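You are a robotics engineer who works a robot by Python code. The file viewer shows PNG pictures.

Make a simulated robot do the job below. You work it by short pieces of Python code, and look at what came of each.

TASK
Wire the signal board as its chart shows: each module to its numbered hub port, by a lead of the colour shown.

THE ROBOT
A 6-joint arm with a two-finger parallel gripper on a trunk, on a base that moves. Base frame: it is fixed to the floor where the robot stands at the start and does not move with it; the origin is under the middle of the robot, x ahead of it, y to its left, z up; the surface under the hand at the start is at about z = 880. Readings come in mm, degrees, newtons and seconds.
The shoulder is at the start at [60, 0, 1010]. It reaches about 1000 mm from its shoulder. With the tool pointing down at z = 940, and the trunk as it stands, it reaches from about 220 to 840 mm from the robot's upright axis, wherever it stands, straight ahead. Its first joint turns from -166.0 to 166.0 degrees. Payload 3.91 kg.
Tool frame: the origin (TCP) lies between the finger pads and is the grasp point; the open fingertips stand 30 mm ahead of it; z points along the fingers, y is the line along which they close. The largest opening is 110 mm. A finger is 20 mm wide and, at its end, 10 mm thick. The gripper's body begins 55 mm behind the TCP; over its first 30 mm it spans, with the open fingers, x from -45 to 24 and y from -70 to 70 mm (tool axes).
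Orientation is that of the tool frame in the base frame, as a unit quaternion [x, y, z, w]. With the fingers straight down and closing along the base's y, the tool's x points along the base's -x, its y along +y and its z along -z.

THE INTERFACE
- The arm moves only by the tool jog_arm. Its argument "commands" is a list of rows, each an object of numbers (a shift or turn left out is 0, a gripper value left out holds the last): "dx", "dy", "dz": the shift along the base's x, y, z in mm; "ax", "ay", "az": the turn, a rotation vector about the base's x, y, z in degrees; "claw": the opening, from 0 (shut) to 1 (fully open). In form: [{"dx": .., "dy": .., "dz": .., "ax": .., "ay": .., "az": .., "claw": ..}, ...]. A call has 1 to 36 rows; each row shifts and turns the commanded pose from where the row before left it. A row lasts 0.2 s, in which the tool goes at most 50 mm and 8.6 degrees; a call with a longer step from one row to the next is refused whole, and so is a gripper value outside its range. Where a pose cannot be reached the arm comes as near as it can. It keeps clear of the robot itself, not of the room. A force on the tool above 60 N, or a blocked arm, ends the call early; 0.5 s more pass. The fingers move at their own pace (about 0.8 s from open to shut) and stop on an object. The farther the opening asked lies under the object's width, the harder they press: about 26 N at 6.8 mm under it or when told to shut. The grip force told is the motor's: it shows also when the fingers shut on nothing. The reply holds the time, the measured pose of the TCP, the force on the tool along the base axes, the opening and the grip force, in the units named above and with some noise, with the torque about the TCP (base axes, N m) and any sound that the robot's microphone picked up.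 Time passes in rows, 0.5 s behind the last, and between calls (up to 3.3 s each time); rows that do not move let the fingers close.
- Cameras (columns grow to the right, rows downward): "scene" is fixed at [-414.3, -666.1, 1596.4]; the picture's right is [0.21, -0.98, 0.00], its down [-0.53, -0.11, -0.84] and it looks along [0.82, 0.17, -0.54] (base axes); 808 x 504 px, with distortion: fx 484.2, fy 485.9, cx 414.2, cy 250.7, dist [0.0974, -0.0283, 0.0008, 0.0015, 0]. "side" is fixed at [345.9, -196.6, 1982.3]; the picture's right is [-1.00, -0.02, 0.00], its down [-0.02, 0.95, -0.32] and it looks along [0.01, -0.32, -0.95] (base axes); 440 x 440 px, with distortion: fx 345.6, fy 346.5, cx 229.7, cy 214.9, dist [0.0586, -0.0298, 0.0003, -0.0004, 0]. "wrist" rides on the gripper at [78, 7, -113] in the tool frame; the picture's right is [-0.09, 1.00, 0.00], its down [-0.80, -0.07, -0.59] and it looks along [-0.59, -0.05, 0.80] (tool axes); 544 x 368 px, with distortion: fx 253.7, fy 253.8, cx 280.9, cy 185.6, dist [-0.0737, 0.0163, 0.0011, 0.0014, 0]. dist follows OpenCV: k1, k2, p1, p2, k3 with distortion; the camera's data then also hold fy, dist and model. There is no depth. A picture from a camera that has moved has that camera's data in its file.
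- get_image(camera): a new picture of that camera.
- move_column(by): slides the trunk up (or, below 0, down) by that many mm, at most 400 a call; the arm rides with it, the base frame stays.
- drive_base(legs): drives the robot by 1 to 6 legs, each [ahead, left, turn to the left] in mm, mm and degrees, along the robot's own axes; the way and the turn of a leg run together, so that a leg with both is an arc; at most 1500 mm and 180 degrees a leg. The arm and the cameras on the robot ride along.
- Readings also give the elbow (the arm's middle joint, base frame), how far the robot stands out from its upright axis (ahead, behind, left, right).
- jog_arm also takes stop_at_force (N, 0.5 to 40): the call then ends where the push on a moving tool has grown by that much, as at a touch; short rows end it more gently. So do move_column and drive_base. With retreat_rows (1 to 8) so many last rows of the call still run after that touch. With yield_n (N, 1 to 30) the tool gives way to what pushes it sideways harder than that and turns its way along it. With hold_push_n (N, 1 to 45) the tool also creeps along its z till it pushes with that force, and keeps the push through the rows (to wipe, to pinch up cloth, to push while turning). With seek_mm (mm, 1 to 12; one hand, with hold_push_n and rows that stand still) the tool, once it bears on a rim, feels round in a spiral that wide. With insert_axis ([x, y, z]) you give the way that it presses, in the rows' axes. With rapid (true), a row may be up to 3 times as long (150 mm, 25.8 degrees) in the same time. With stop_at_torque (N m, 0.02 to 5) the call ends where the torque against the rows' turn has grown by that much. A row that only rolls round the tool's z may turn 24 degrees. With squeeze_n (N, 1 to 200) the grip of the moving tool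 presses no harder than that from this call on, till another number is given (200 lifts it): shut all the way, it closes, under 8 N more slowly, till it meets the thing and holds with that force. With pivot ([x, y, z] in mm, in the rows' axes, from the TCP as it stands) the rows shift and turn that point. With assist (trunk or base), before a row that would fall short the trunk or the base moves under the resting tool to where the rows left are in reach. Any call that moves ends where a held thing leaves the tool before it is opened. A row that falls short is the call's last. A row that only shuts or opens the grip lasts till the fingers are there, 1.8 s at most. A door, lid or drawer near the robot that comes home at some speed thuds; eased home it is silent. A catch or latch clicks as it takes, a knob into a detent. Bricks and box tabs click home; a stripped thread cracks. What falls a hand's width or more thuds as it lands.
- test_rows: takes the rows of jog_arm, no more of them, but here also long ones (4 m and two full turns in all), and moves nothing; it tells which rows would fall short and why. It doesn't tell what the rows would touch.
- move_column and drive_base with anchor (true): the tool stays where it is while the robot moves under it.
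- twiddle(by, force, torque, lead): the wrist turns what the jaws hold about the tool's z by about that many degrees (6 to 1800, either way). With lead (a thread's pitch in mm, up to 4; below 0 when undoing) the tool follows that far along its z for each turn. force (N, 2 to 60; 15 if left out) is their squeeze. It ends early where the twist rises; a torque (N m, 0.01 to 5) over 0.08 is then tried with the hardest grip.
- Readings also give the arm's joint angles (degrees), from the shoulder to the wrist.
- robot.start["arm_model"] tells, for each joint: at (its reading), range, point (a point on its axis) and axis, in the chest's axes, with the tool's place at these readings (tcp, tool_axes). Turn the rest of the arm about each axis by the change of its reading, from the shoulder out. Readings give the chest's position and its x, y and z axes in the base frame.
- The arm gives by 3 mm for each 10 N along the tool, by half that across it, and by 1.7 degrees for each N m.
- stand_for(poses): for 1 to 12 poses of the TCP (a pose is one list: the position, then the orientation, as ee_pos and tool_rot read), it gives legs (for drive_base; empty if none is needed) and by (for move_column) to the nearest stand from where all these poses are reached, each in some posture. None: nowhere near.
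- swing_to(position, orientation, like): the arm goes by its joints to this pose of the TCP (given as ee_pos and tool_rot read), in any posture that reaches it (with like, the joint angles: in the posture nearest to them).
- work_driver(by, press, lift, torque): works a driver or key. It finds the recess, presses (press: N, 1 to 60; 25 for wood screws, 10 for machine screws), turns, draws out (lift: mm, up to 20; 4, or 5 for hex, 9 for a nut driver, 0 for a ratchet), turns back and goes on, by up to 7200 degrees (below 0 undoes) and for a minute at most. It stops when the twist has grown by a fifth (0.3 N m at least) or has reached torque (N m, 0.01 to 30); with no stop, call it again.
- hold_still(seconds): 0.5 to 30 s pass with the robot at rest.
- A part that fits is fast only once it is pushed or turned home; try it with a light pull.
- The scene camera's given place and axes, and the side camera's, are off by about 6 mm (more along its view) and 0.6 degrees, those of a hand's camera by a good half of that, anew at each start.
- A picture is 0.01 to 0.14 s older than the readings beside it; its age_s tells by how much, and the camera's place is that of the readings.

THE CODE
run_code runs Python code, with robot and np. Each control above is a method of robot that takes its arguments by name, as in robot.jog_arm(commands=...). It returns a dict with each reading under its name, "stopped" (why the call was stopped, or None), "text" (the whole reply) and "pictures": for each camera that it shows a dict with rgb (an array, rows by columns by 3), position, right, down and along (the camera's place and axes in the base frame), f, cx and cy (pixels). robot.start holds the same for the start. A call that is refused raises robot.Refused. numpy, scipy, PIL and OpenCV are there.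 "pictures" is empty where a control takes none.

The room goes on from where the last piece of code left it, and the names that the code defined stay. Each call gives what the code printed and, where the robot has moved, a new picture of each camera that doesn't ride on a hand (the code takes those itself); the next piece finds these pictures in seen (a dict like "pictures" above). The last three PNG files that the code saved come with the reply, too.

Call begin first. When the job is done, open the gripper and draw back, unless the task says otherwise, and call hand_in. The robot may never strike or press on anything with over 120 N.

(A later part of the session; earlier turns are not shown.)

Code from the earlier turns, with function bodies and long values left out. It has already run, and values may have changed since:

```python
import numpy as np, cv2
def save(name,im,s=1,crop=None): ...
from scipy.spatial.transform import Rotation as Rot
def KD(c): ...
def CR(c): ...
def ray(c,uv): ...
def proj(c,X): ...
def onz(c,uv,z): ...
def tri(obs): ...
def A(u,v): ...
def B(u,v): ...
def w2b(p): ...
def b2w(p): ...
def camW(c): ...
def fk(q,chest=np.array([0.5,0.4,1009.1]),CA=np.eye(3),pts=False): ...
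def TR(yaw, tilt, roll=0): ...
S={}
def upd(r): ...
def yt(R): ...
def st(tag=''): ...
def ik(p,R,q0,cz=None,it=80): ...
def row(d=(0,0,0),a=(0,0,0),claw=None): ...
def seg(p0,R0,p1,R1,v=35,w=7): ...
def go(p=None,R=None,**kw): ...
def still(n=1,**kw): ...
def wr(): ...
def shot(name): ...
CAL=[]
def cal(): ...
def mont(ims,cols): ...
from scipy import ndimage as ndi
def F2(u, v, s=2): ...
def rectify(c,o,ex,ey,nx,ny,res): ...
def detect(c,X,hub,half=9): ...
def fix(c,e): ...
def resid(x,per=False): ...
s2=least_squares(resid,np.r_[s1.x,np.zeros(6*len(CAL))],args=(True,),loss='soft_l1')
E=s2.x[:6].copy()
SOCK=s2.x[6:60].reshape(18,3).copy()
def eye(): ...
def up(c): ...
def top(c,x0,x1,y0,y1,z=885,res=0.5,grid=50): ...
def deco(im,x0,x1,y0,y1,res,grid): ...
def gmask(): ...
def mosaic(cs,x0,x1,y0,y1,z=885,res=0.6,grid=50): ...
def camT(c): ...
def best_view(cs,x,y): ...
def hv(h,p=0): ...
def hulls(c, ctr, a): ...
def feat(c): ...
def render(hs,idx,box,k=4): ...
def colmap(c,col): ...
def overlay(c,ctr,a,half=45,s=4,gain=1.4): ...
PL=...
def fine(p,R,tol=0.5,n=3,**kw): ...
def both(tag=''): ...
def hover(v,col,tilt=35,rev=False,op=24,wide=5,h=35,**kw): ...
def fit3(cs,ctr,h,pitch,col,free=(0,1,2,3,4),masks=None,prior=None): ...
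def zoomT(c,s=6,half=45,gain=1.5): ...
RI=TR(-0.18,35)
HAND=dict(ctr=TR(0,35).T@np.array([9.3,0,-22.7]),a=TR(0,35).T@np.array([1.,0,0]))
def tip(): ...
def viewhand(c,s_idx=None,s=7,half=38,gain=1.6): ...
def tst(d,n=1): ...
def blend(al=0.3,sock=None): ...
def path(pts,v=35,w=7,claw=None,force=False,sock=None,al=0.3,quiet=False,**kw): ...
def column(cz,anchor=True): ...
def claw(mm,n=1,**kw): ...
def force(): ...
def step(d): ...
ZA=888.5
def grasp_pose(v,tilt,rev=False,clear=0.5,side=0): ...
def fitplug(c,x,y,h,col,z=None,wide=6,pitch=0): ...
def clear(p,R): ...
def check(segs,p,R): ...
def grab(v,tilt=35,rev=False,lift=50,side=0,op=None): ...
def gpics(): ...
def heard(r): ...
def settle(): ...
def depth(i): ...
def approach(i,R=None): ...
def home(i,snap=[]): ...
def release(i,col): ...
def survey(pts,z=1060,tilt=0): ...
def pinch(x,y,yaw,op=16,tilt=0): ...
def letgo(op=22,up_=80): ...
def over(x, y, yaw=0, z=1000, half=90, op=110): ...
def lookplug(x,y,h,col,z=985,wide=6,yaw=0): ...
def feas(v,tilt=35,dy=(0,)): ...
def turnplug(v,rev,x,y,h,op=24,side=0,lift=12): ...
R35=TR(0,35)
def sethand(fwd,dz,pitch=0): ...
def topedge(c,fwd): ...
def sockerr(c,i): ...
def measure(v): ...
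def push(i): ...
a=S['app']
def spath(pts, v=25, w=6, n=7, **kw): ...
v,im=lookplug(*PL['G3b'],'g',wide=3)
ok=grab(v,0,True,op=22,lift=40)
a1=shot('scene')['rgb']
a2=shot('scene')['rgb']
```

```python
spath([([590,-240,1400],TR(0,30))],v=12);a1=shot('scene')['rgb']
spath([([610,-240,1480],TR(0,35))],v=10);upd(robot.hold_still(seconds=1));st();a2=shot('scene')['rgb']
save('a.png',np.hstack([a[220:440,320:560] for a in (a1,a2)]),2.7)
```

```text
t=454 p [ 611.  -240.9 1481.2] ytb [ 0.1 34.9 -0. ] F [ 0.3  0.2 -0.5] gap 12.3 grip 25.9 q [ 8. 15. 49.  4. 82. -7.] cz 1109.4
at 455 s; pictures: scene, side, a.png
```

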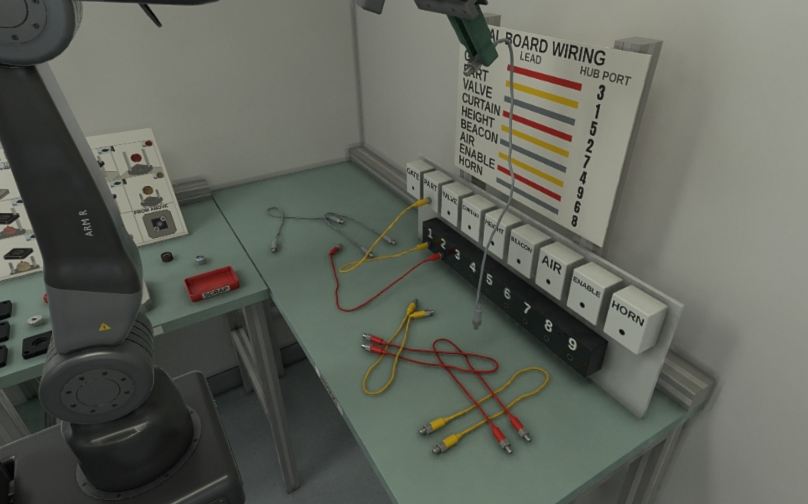

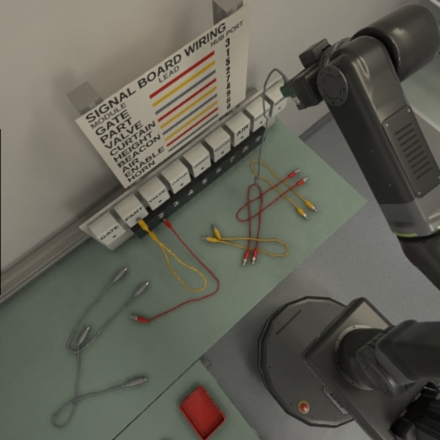

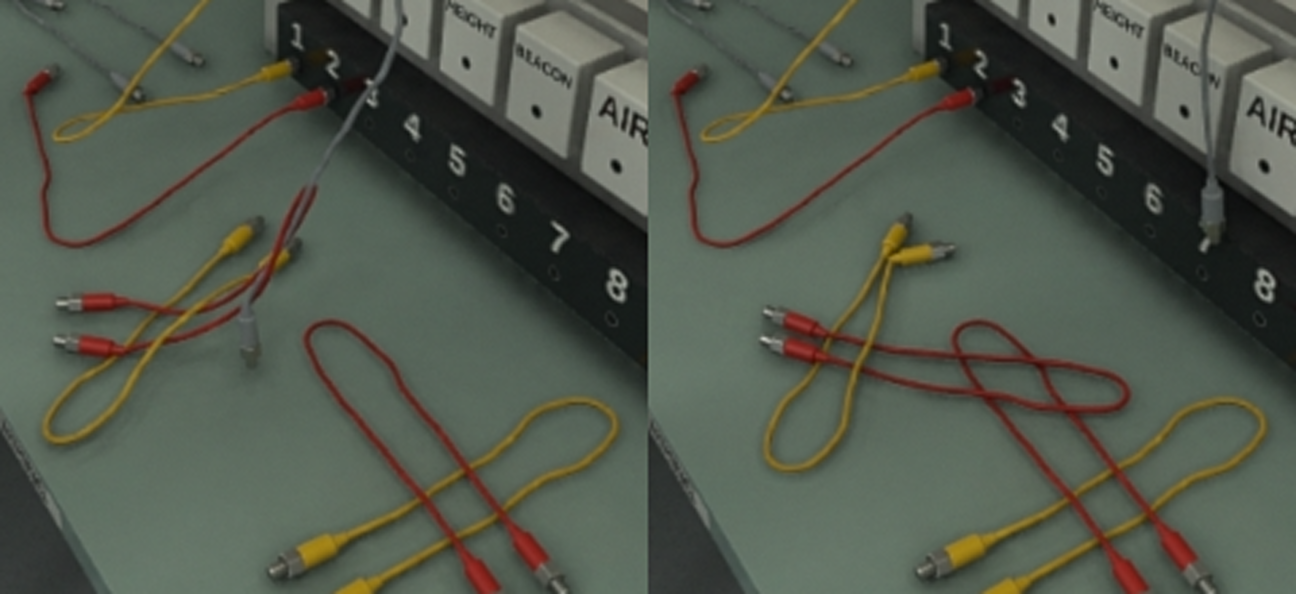

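```python
spath([([500,-100,1480],TR(5,35)),([480,200,1480],TR(25,38)),([560,390,1450],TR(35,40))],v=26)
path([([560,400,1385],TR(35,38)),([520,500,1250],TR(50,35)),([490,560,1100],TR(70,28)),([530,500,1000],TR(90,10)),([540,385,925],TR(90,0))],v=18,w=4)
go([540,380,908],TR(90,0),v=3,stop_at_force=3,quiet=True);st();letgo(26,110)
go([540,150,1100],TR(20,0),v=45);column(960)
V=survey([(620,-120),(520,-120),(520,-330)],z=1030)
save('a.png',mosaic(V,400,780,-450,50,res=0.5))
```

```text
t=479 p [541.1 380.  909.8] ytb [90.1 -0.2 -0. ] F [-0.4  0.4  1.6] gap 12.4 grip 26.4 q [-54.  66.  52.  -0.  62. -36.] cz 1109.2 STOP:stopped in row 6: the force on the tool changed by as much as was asked; the commanded pose now lies on the row's line, as far along as the tool got
at 492 s; pictures: scene, side, a.png
```

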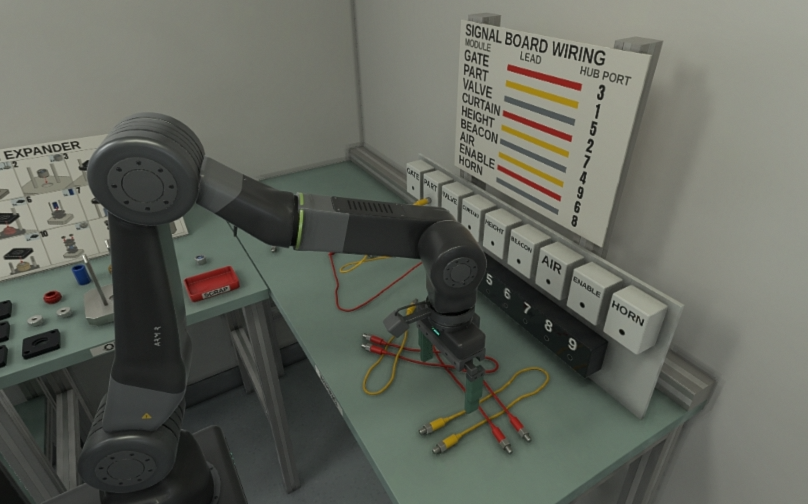

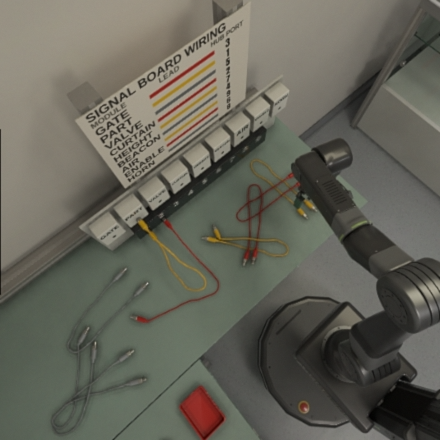

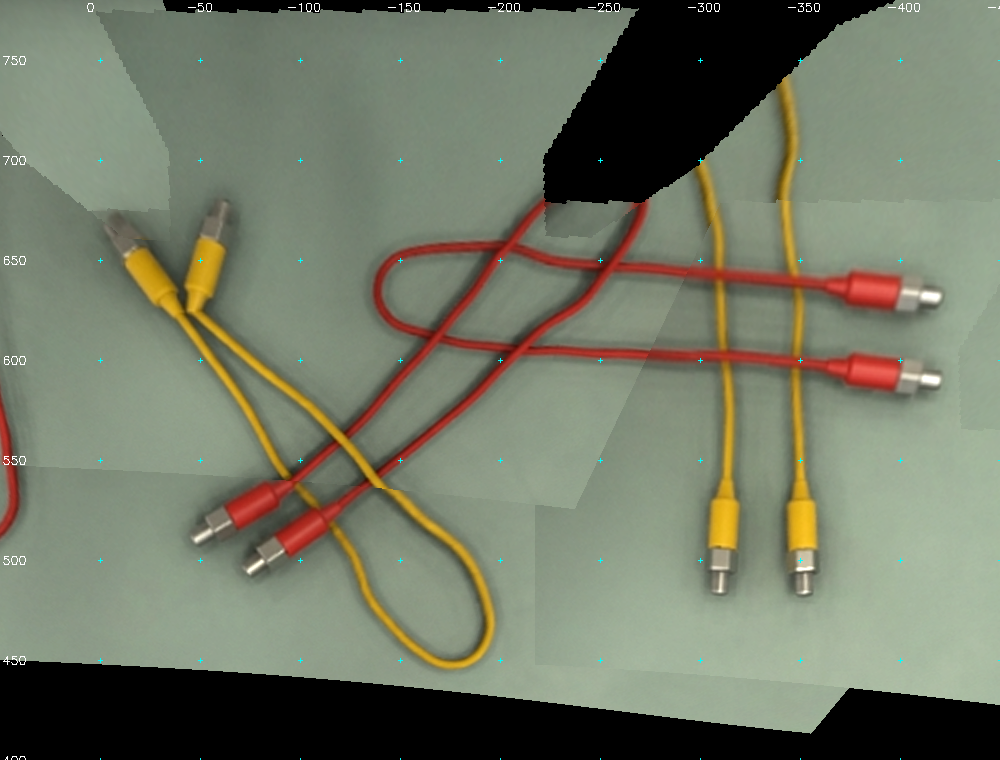

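```python
v,im=lookplug(646,-53,-20,'y',wide=3)
ok=grab(v,side=-1.5,op=22,lift=40);measure(v);g=gpics()
path([([560,-90,1060],TR(-20,35))],v=20);column(1110,anchor=False);a1=shot('scene')['rgb']
spath([([520,10,1270],TR(-20,35))],v=15);a2=shot('scene')['rgb']
save('a.png',np.hstack([a[220:440,280:520] for a in (a1,a2)]),2.3);save('b.png',g)
```

```text
plug [644.4 -53.3 -17.1]
down [ 0.1 -0.9 -0.3] touch
shut t=502 p [634.8 -54.1 911.1] ytb [-17.2  35.1  -0. ] F [ 0.2 -0.3  1. ] gap 12.8 grip 25.9 q [-17.  34. 105. -61.  22.  89.] cz 959.7 
in hand fwd 9.3 dz -24.6 (from heights -22.6)
at 512 s; pictures: scene, side, a.png, b.png
```

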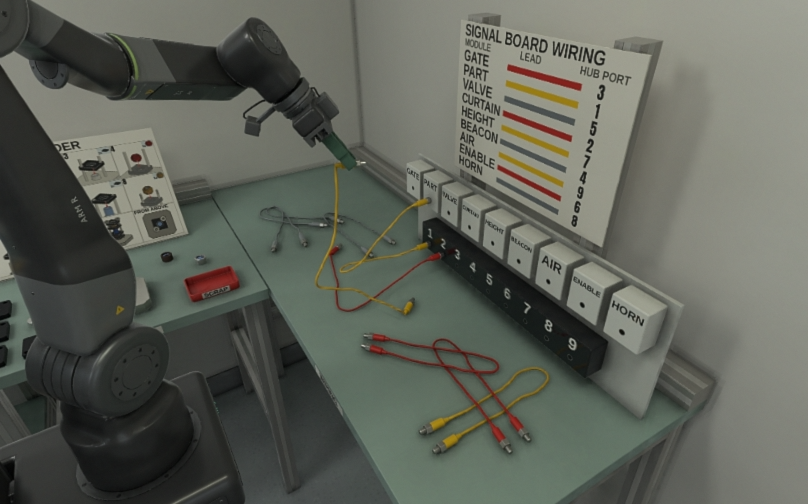

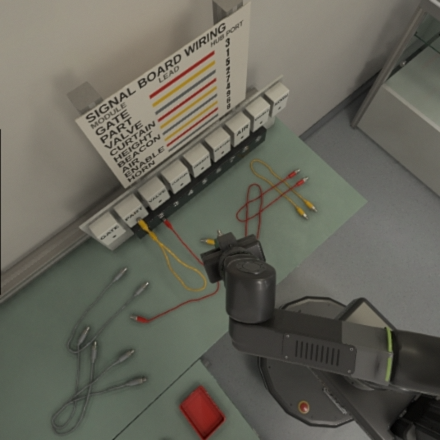

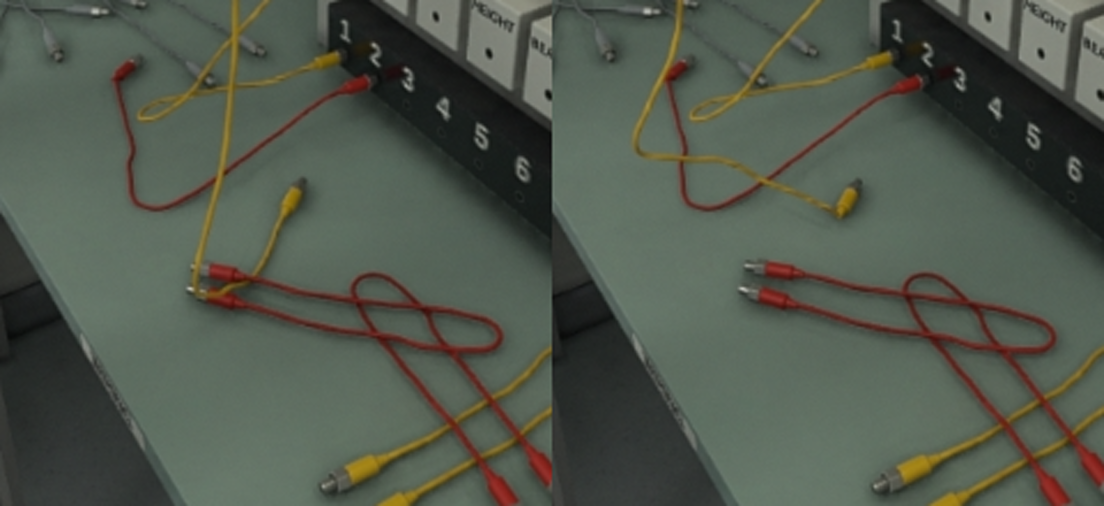

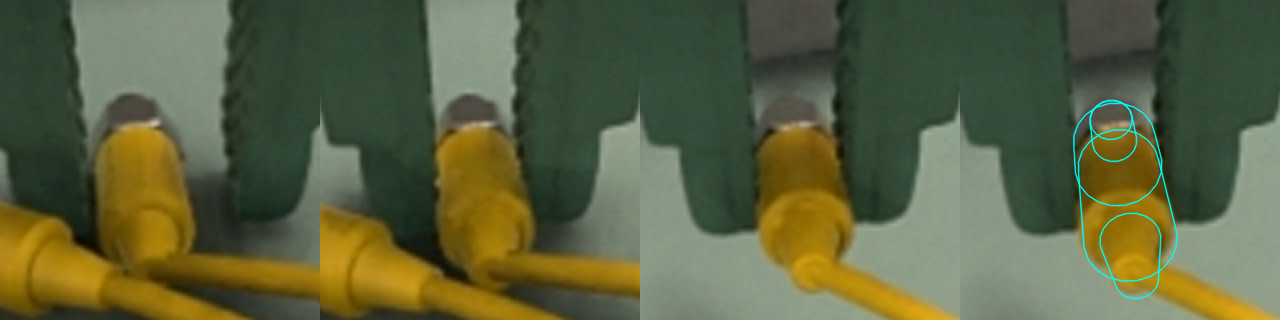

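```python
spath([([640,-20,1400],TR(-10,38)),([645,-20,1480],TR(-5,40))],v=14)
spath([([520,60,1480],TR(0,40)),([470,450,1470],TR(15,40))],v=24);upd(robot.hold_still(seconds=1));a1=shot('scene')['rgb']
path([([470,450,1420],TR(15,40)),([470,400,1350],TR(0,38)),([460,230,1170],TR(-45,35)),([450,100,1010],TR(-85,35)),([445,60,925],TR(-90,35))],v=18,w=4);st()
save('a.png',np.hstack([a[100:400,220:480] for a in (a1,shot('scene')['rgb'])]),2)
```

```text
t=537 p [444.7  59.5 925. ] ytb [-89.8  34.9  -0.1] F [-0.6  0.2  0.9] gap 12.3 grip 25.8 q [-47.  51. 100. -27.  59. 158.] cz 1108.4
at 537 s; pictures: scene, side, a.png
```

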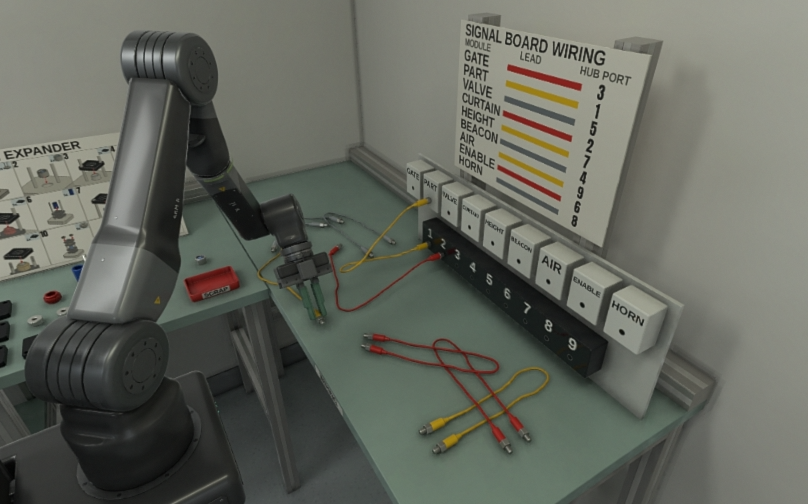

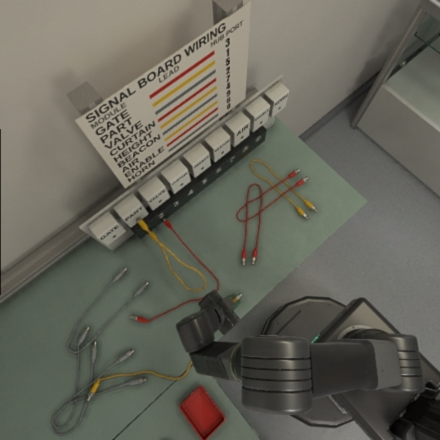

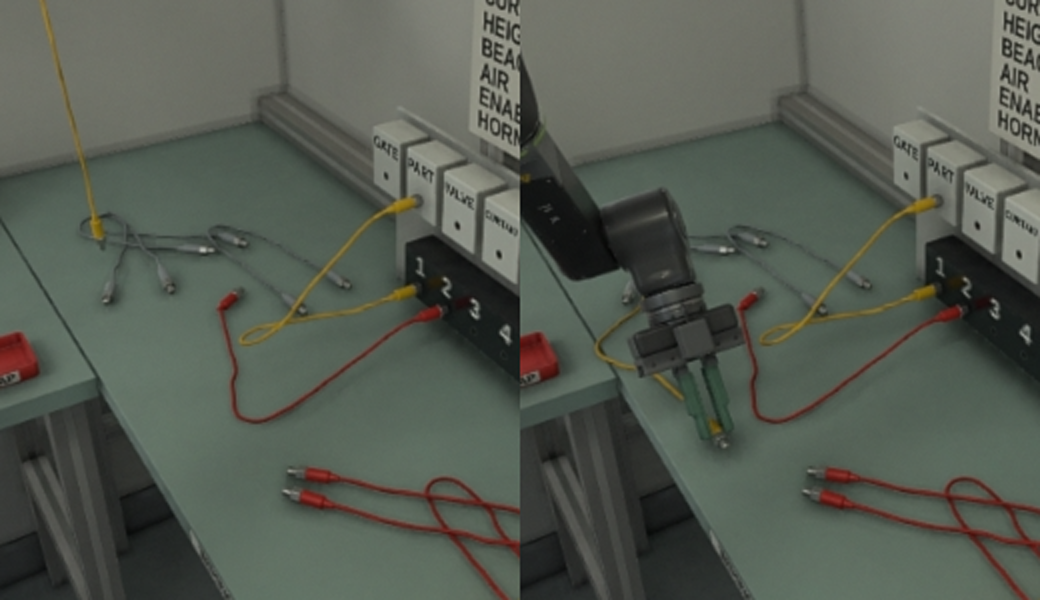

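```python
go([458,50,925],TR(-90,35));go([458,50,906],None,v=3,stop_at_force=3,quiet=True);letgo(26,110)
go([520,-60,1050],TR(0,0),v=45);column(960)
va,im=lookplug(528,-77,120,'r',wide=4);vb=fitplug(S['c'],512,-100,125,'r',wide=4);print(vb,(vb[:2]-va[:2])@hv(va[2]+90)[:2]);feas(va)
save('a.png',im)
```

```text
plug [534.6 -71.8 136.1]
[ 513.5 -100.3  125.1] 35.229666695398954
0 950 [  -2.   41.   76.   24.   89. -140.] 0.0
0 1100 [  -2.   55.   79.   26.   73. -147.] 0.0
at 550 s; pictures: scene, side, a.png
```

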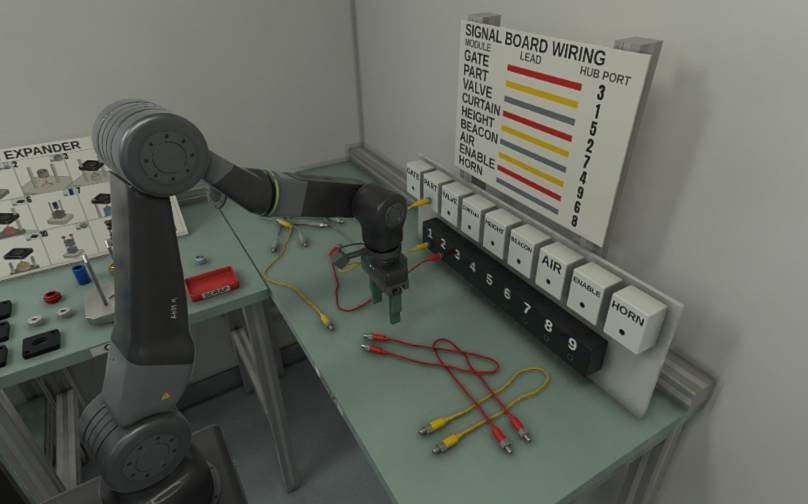

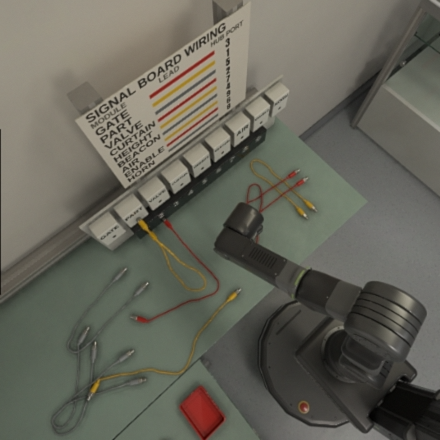

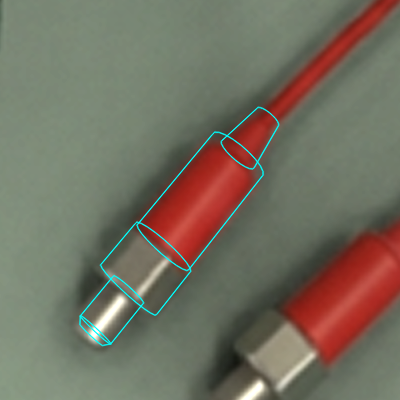

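```python
def edge_at(c,m,x,z0):
    cT=camT(c);d=dict(cT);d['rgb']=m.astype(np.float32)
    o=R35.T@np.array([x,0,z0]);im=rectify(d,o,R35.T@[0,-1,0],R35.T@[0,0,-1],17,129,0.125)
    pr=im.mean(1);z=z0-(np.arange(129)-64)*0.125
    lo,hi=pr[:12].mean(),np.percentile(pr,90)
    k=np.where(pr<0.5*(lo+hi))[0];k=k[k<110]
    return z[k.max()] if len(k) else -99
def measure(v,col):
    c=S['post'];p=0.5*(c['p']+S['pre']['p'])
    fwd=float((np.array(v[:2])-p[:2])@hv(v[2])[:2])
    dz1=topedge(c,fwd)-4.3;dz=dz1;dz2=None
    if col!='g':
        im=c['rgb'].astype(np.float32);m=(im[...,0]-im[...,2])/(im.sum(2)+10)
        dz2=edge_at(c,m,fwd+12.3,-16)-6.15;dz=0.3*dz1+0.7*dz2
    print('in hand fwd %.1f dz %.1f'%(fwd,dz),dz1,dz2,'heights %.1f'%(ZA-c['p'][2]))
    if not -25.5<dz<-18.5: print('ODD');dz=-22
    sethand(fwd,dz)
def insert(i,col,tries=3):
    for k in range(tries):
        approach(i);ok=push(i)
        if ok: release(i,col);return True
        S['rim']=viewhand(S['c'],i,4,40)
        d=S['d1']
        if d[0]>=1.8: return False
        go(S['C']-[12,0,0],v=4)
        f,dz,pt=HAND['fd'];df=float(np.clip(-d[0]-0.2,-2,3));sethand(f+df,dz-0.42*df,pt);print('retry',HAND['fd'])
    return False
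def ipics(ok,i): return np.hstack([S['app'],S['seat'] if ok else S['rim']])
go([540,-80,1030],TR(70,20),w=8)
ok=grab(va,op=24,lift=50);measure(va,'r');g=gpics()
path([([580,-50,990],TR(65,35)),([660,-15,975],RI)],v=20,w=6);column(860)
ok=insert(11,'r');print(ok)
save('a.png',np.vstack([g,ipics(ok,11)]))
```

```text
down [-1.1  1.2  1.1] touch
shut t=560 p [540.5 -77.8 912.5] ytb [136.   34.6   0. ] F [-0.7  0.6  1.3] gap 12.7 grip 25.6 q [  -2.   41.   77.   24.   88. -140.] cz 959.1 
in hand fwd 8.4 dz -22.3 -21.675 -22.525 heights -24.0
approach [-17.2   0.2   0.6] (array([ 0. ,  0.4, -0.8]), 1.7057125568389893)
first [ 4.  -0.8  1.4] F [ 3.2  0.9 -0.5] []
pushed [ 9.5 -1.2  1.4] F [-21.    1.9   0.8] ['heard: snap']
pull test [10.  -1.   0.8] F [ 5.6 -1.2  2.6]
True
at 588 s; pictures: scene, side, a.png
```

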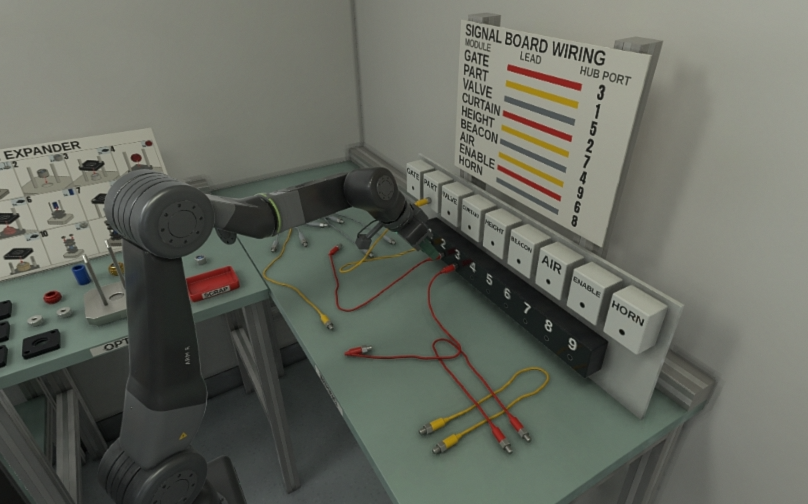

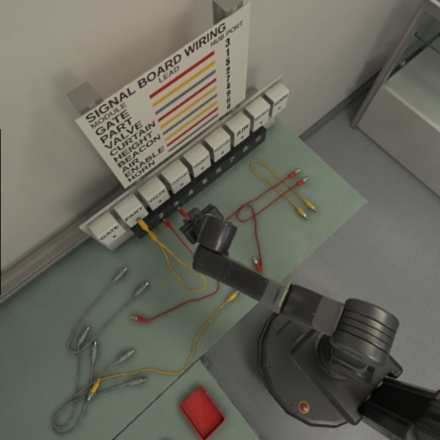

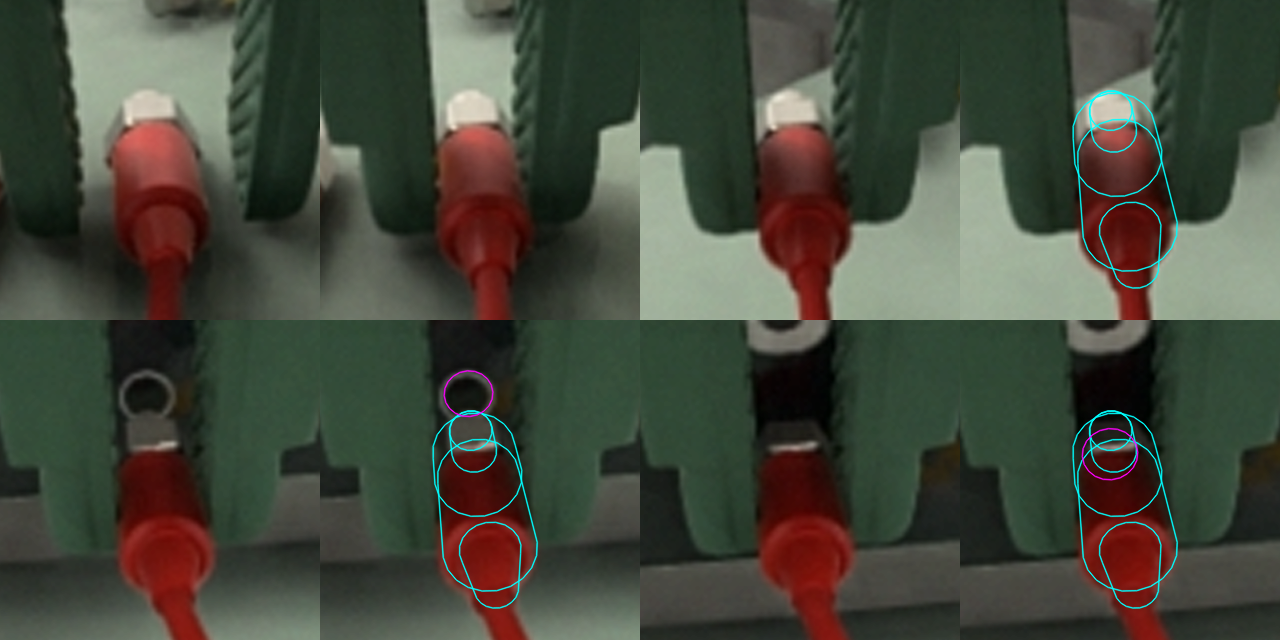

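```python
go([600,-60,1040],TR(0,15),v=40);column(950)
a=over(510,-120,0,1010,100);save('a.png',a)
def findplug(c,col,x0,x1,y0,y1):
    # coloured bodies: thick blobs in the top view
    res=0.5;nx=int((y1-y0)/res);ny=int((x1-x0)/res)
    cm,fg=colmap(c,col);d=dict(c);d['rgb']=(cm if cm is not None else fg).astype(np.float32)
    o=((x0+x1)/2,(y0+y1)/2,ZA);m=rectify(d,o,(0,-1,0),(-1,0,0),nx,ny,res)>0.5
    m=cv2.morphologyEx(m.astype(np.uint8),cv2.MORPH_OPEN,cv2.getStructuringElement(cv2.MORPH_ELLIPSE,(21,21)))
    lab,n=ndi.label(m);out=[]
    for k in range(1,n+1):
        jj,ii=np.nonzero(lab==k)
        if len(ii)<700: continue
        X=np.c_[o[0]-(jj-(ny-1)/2)*res,o[1]-(ii-(nx-1)/2)*res];mu=X.mean(0);e=np.linalg.eigh(np.cov(X.T))[1][:,1]
        out.append(np.r_[mu,np.degrees(np.arctan2(e[1],e[0]))])
    return out
print(findplug(S['c'],'r',420,600,-220,-20))
```

```text
[array([471.7, -79.6, 167.4])]
at 592 s; pictures: scene, side, a.png
```

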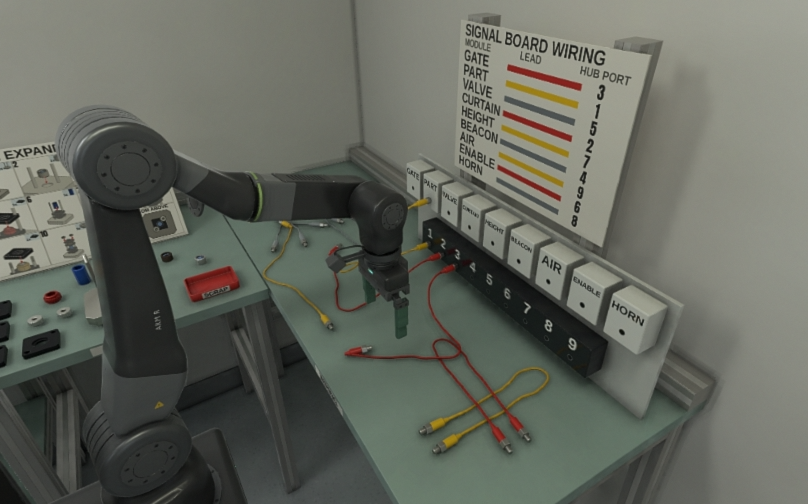

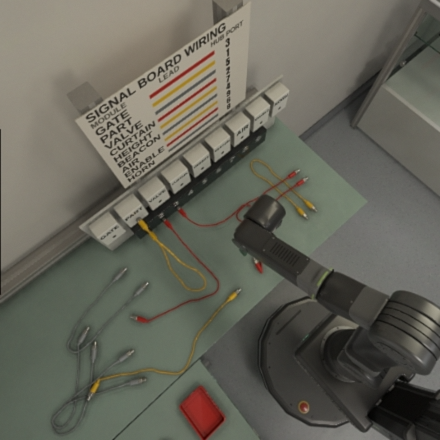

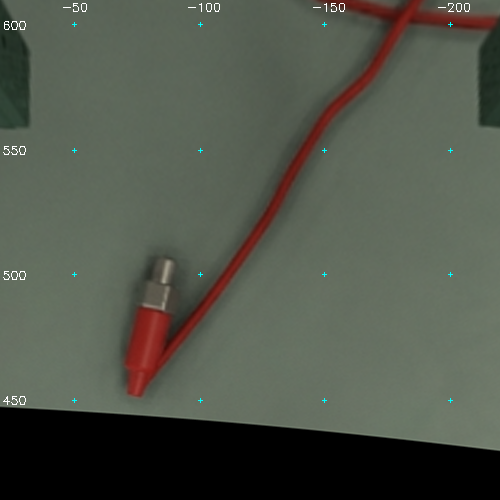

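```python
pinch(523,-125,-33,op=20)
go(S['C']+[0,0,6],v=6)
path([([490,-152,916],TR(-60,0)),([450,-162,916],TR(-90,0))],v=10,w=5);go(S['C']-[0,0,5]);letgo()
a=over(470,-110,0,1000,70);print(findplug(S['c'],'r',420,600,-220,-20));save('a.png',a)
```

```text
down [ 0.2 -0.2  1. ] True
pinch t=599 p [ 522.9 -125.   910.4] ytb [-33.   -0.1  -0.1] F [-0.1  0.2 -0.2] gap 3.5 grip 26.2 q [-8. 27. 97.  0. 57. 42.] cz 951.8 
[array([ 429.1, -110.3,   60.4])]
at 609 s; pictures: scene, side, a.png
```

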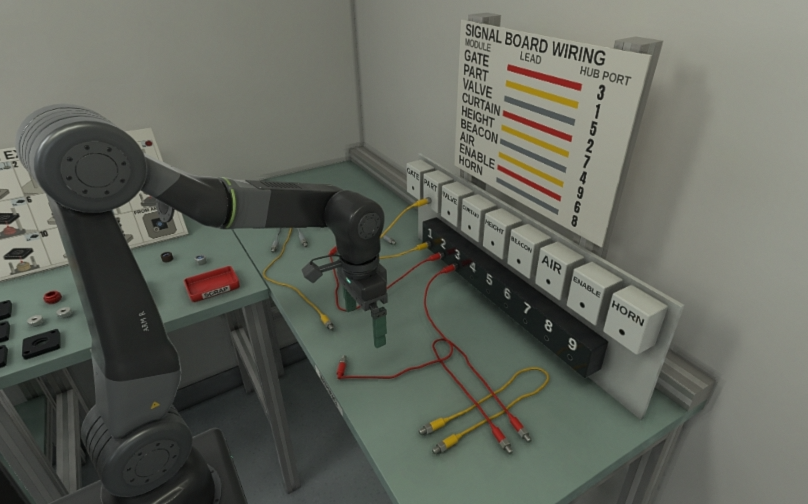

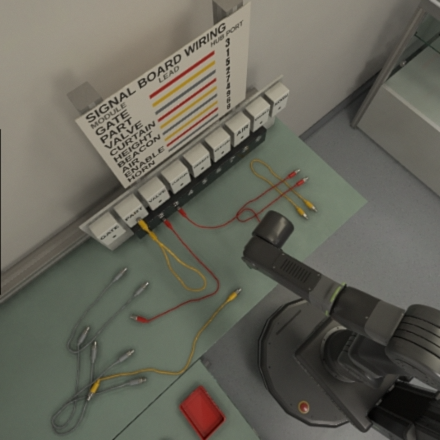

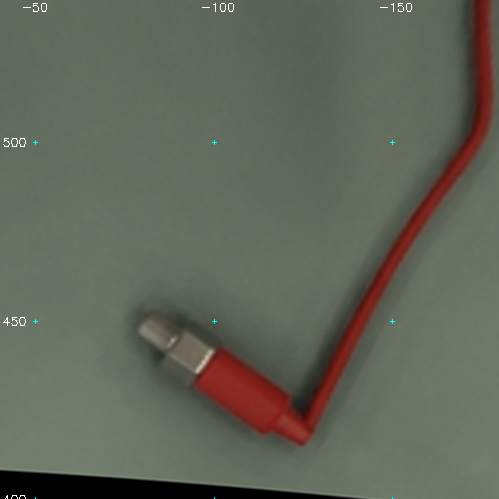

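```python
v,im=lookplug(432,-106,53,'r',wide=4);feas(v)
go([440,-110,1000],TR(53,10));column(860)
ok=grab(v,op=24,lift=50);measure(v,'r');g=gpics()
path([([480,-60,1060],TR(40,35)),([560,60,1130],TR(15,35)),([640,185,1120],RI)],v=20,w=6);st()
save('a.png',np.hstack([g[:,:640],g[:,960:],cv2.resize(im,(320,320))]))
```

```text
plug [ 428.9 -108.8   55.3]
0 950 [ 10.  14. 115.  47.  45. -97.] 0.0
0 1100 [  16.   42.  117.   77.   34. -141.] 0.0
down [ 1.3  0.7 -0.3] touch
shut t=621 p [ 423.2 -116.3  911. ] ytb [55.3 34.9 -0.3] F [ 0.1 -0.1 -0.3] gap 12.8 grip 26.6 q [  8.   2. 109.  37.  57. -81.] cz 861.0 
in hand fwd 9.0 dz -22.6 -22.175 -22.775 heights -22.5
 t=628 p [ 638.6  182.3 1120.1] ytb [-0.3 35.3 -0.1] F [ 0.1 -0.8 -0.8] gap 12.7 grip 25.7 q [-42.  28.  54. -24.  72.  45.] cz 860.4
at 628 s; pictures: scene, side, a.png
```

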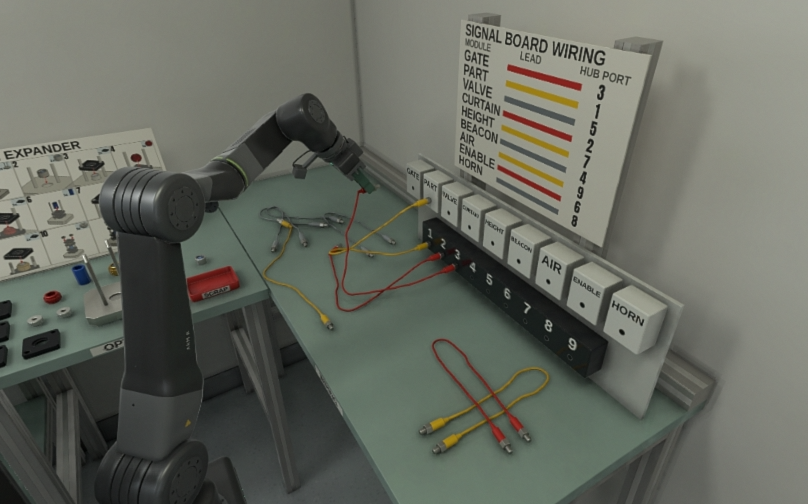

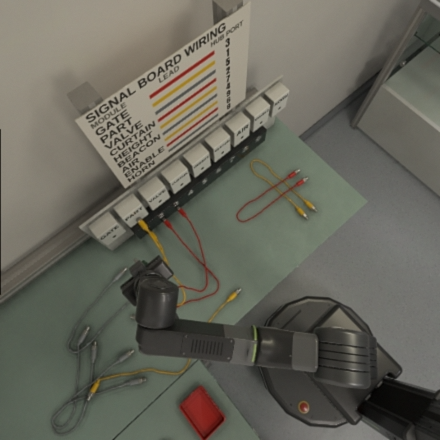

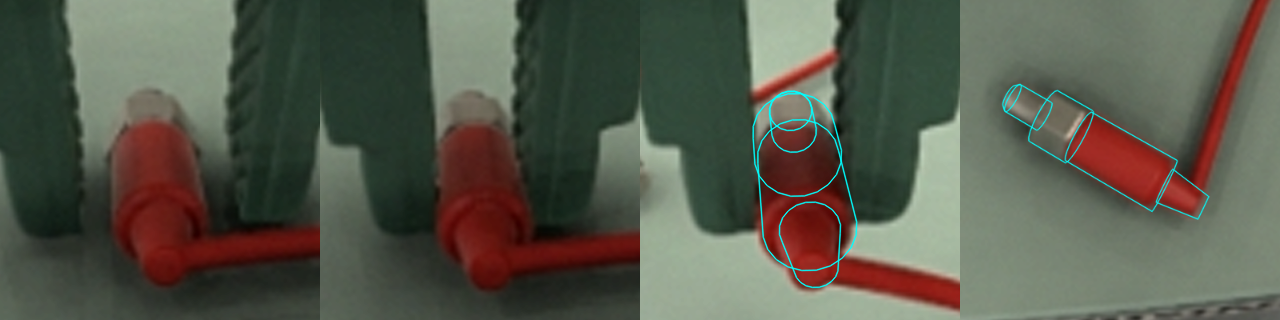

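```python
ok=insert(0,'r');print(ok);b=ipics(ok,0)
if ok:
    go([600,200,1150],TR(0,20));column(1000)
    V=survey([(590,330),(470,380),(470,120),(560,60)],z=1100)
    save('a.png',mosaic(V,380,800,-100,620,res=0.6))
save('b.png',b)
```

```text
approach [-16.9   0.1   0.3] (array([0. , 0.9, 1.1]), 1.208370566368103)
first [ 5.3 -0.3  0.3] F [ 2.7 -1.7  0.7] []
pushed [10.9 -0.1 -0. ] F [-19.2  -1.6  -3. ] ['heard: snap']
pull test [10.3 -0.6  0.5] F [3.7 1.8 1.7]
True
at 657 s; pictures: scene, side, a.png, b.png
```

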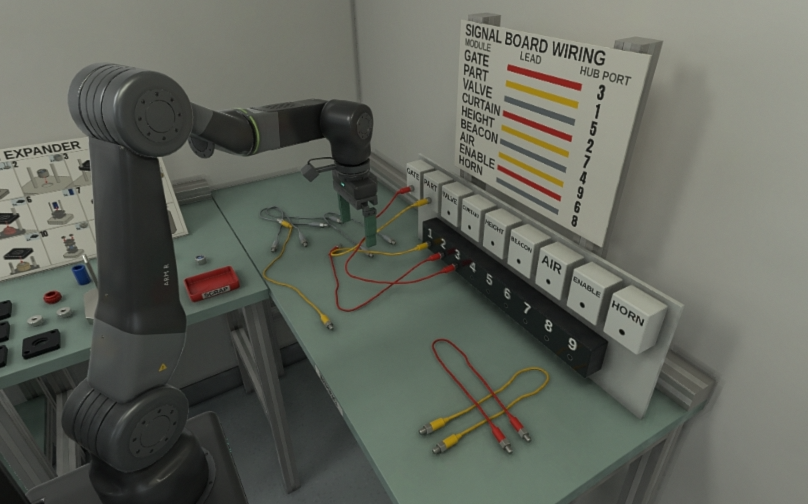

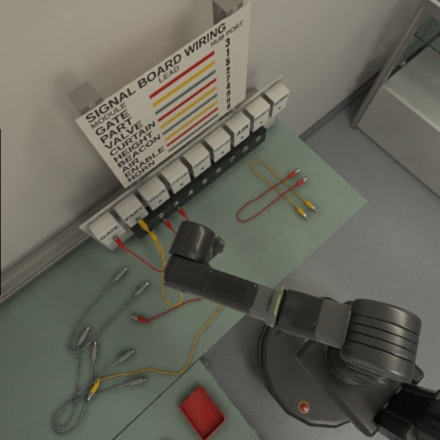

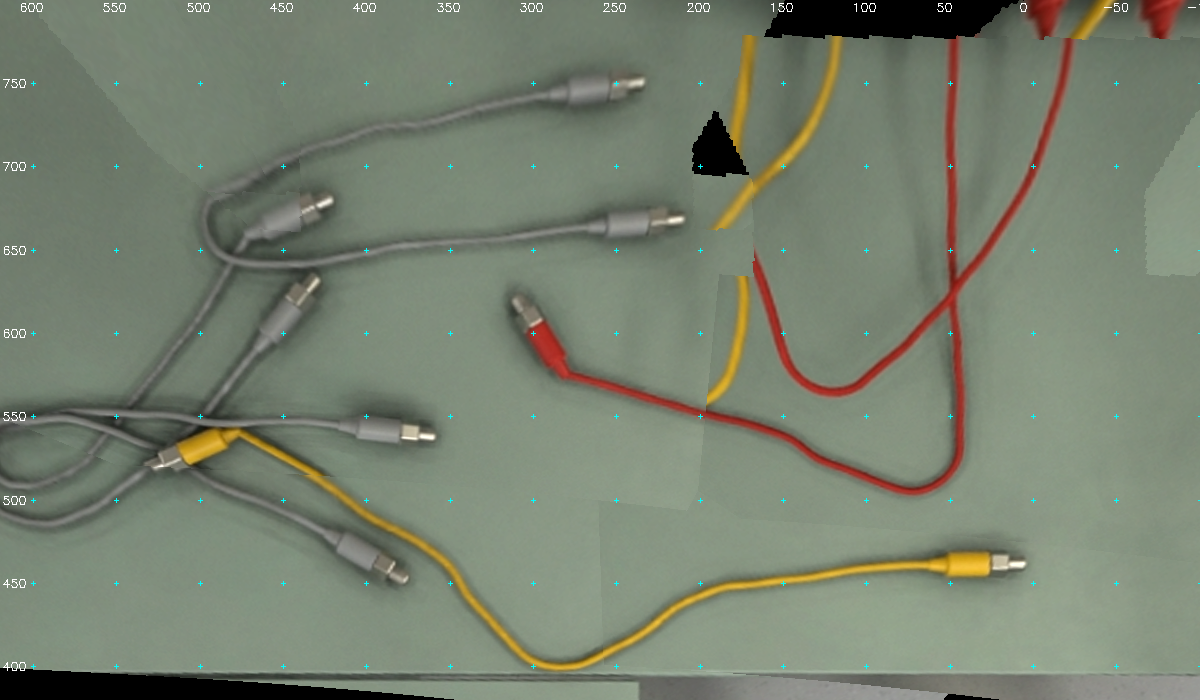

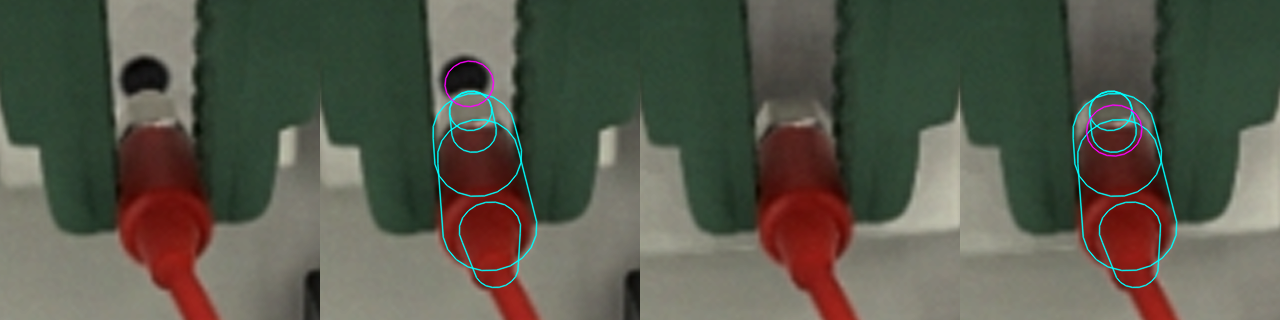

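```python
go([580,260,1120],TR(-30,0),v=45)
v,im=lookplug(666,243,-87,'g',z=1000,wide=3,yaw=-60) if False else (None,None)
go([655,270,1010],TR(-87,15),claw=0.5,v=30);c=S['c'];v=fitplug(c,666,243,-87,'g',wide=3);print(v);im=overlay(c,(v[0],v[1],ZA),hv(v[2]),40,4);feas(v)
ok=grab(v,op=26,lift=50);measure(v,'g');g=gpics()
save('a.png',np.hstack([g[:,:640],g[:,960:],im]))
path([([630,330,1100],TR(-50,35))],v=20);column(1115,anchor=False)
for p,R in [([660,330,1400],TR(-10,45)),([680,300,1480],TR(5,50))]: print(ik(np.array(p,float),R,S['q']))
```

```text
[663.  246.4 -85.5]
0 950 [-46.  71.  26. -27. 107. 129.] 0.0
0 1100 [-46.  80.  31. -25.  94. 135.] 0.0
down [ 0.5 -1.3 -0.6] touch
shut t=668 p [662.3 254.3 911.3] ytb [-85.5  34.6  -0.1] F [ 0.  -0.1 -0.9] gap 12.5 grip 26.0 q [-46.  72.  30. -26. 101. 132.] cz 999.7 
in hand fwd 8.2 dz -21.7 -21.675 None heights -22.8
(array([-52.7,  49.1,  21.9, -39.2,  85.9,  57.7]), np.float64(5.21262994388697e-05))
(array([-48.6,  43.9,  19. , -32.9,  78.6,  39.1]), np.float64(0.0004823280135323199))
at 675 s; pictures: scene, side, a.png
```

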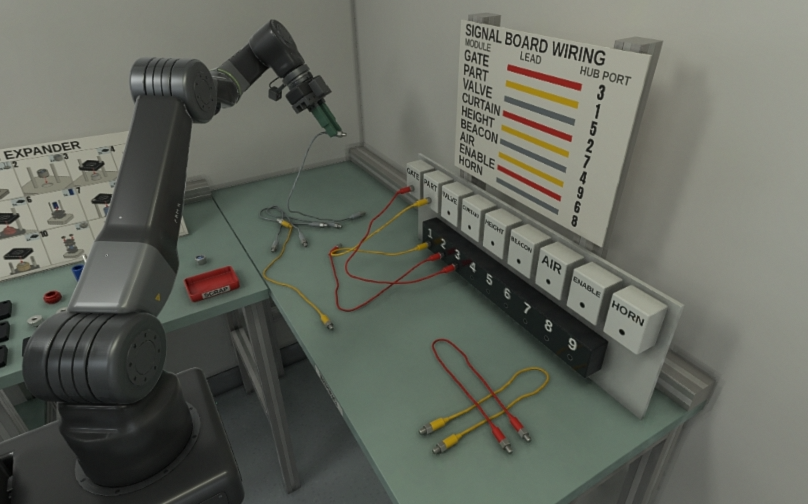

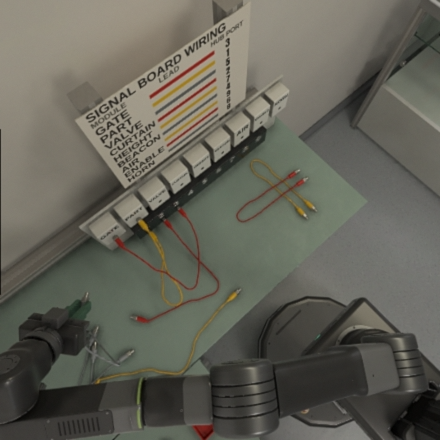

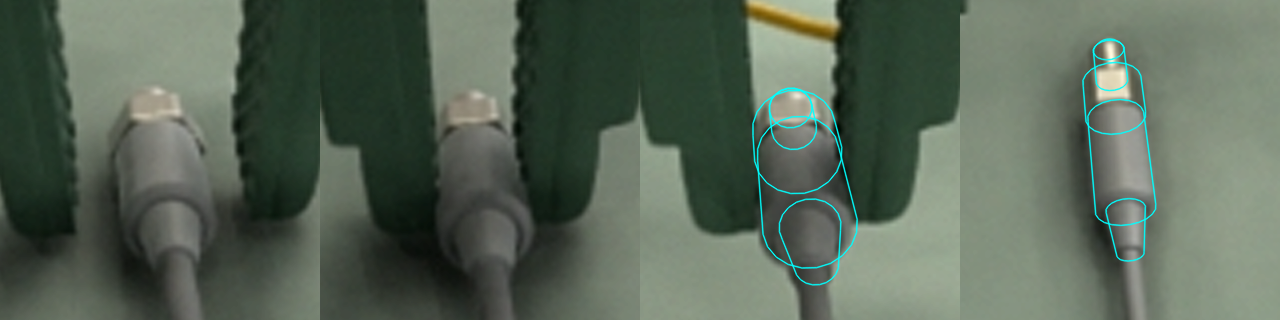

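```python
spath([([660,360,1380],TR(-5,48)),([670,350,1490],TR(10,52))],v=16,w=5);a1=shot('scene')['rgb']
spath([([530,310,1500],TR(10,48)),([510,50,1500],TR(0,42)),([510,-280,1490],TR(0,42))],v=28);upd(robot.hold_still(seconds=1));a2=shot('scene')['rgb']
path([([510,-280,1420],TR(0,42)),([505,-230,1350],TR(0,40)),([510,-70,1200],TR(0,35))],v=14);column(900)
path([([560,-50,1110],TR(0,35)),([650,-60,1010],RI)],v=14);column(860);st()
save('a.png',np.hstack([a[100:460,260:520] for a in (a1,a2,shot('scene')['rgb'])]),1.6)
```

```text
t=710 p [ 650.1  -59.4 1009.8] ytb [-0.1 35.  -0.1] F [-0.   0.6 -0.6] gap 12.4 grip 25.9 q [-16.  19.  83. -13.  45.  23.] cz 859.3
at 710 s; pictures: scene, side, a.png
```

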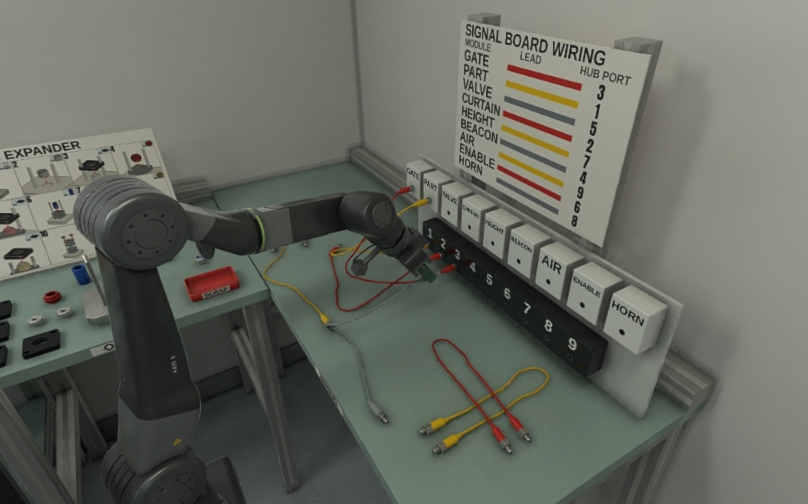

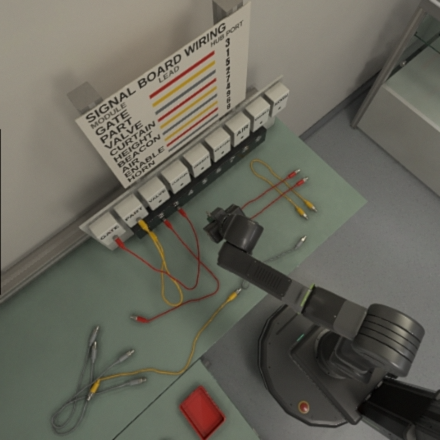

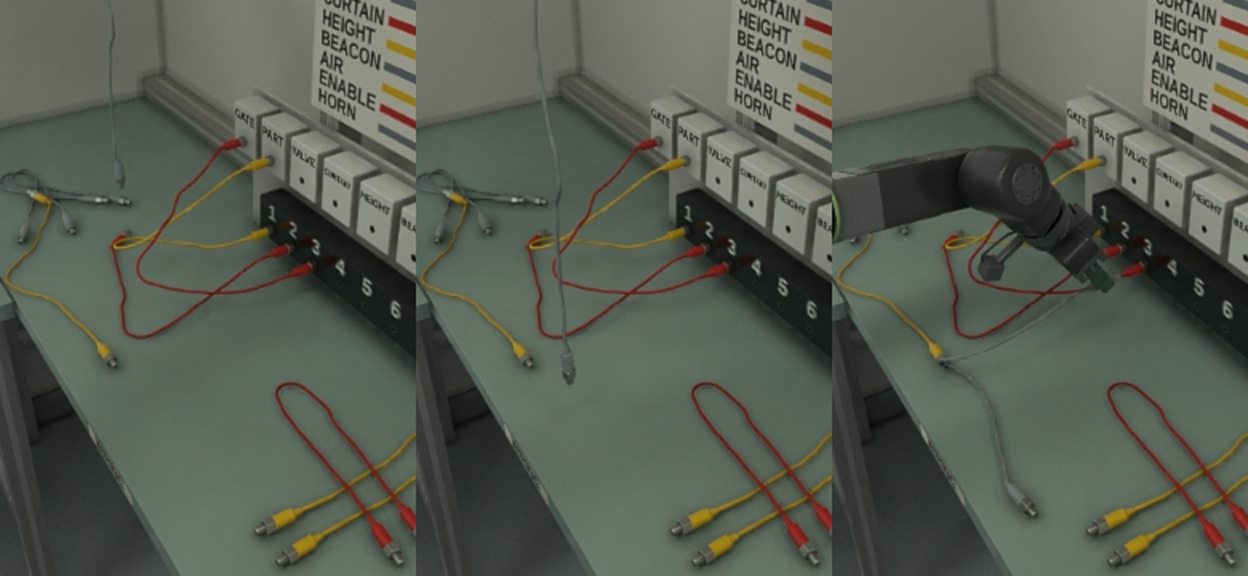

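```python
ok=insert(12,'g');print(ok);b=ipics(ok,12)
if ok:
    go([600,-60,1130],TR(0,20));column(1000)
    go([520,380,1100],TR(0,0),v=45)
    a=over(510,440,0,1020,110);save('a.png',np.hstack([a,cv2.resize(b[:,320:960],(1000,500))]))
else: save('a.png',b)
```

```text
approach [-16.5  -0.6  -0.4] (array([ 0. ,  0.4, -0.6]), 1.6455332040786743)
first [ 0.5 -0.3  1.6] F [0.9 0.1 3.4] []
on the rim?
retry (7.481852274610293, np.float64(-21.36107720316741), 0)
approach [-17.3  -0.2  -0.1] (array([ 0. , -0.5,  0.6]), 1.9728081226348877)
first [ 2.4 -0.8  2.1] F [ 1.6 -2.9  2.1] []
pushed [8.8 0.1 1.8] F [-18.6   0.3   1.3] ['heard: snap']
pull test [ 8.8 -0.3  1.3] F [ 3.1 -0.7  2.7]
True
at 744 s; pictures: scene, side, a.png
```

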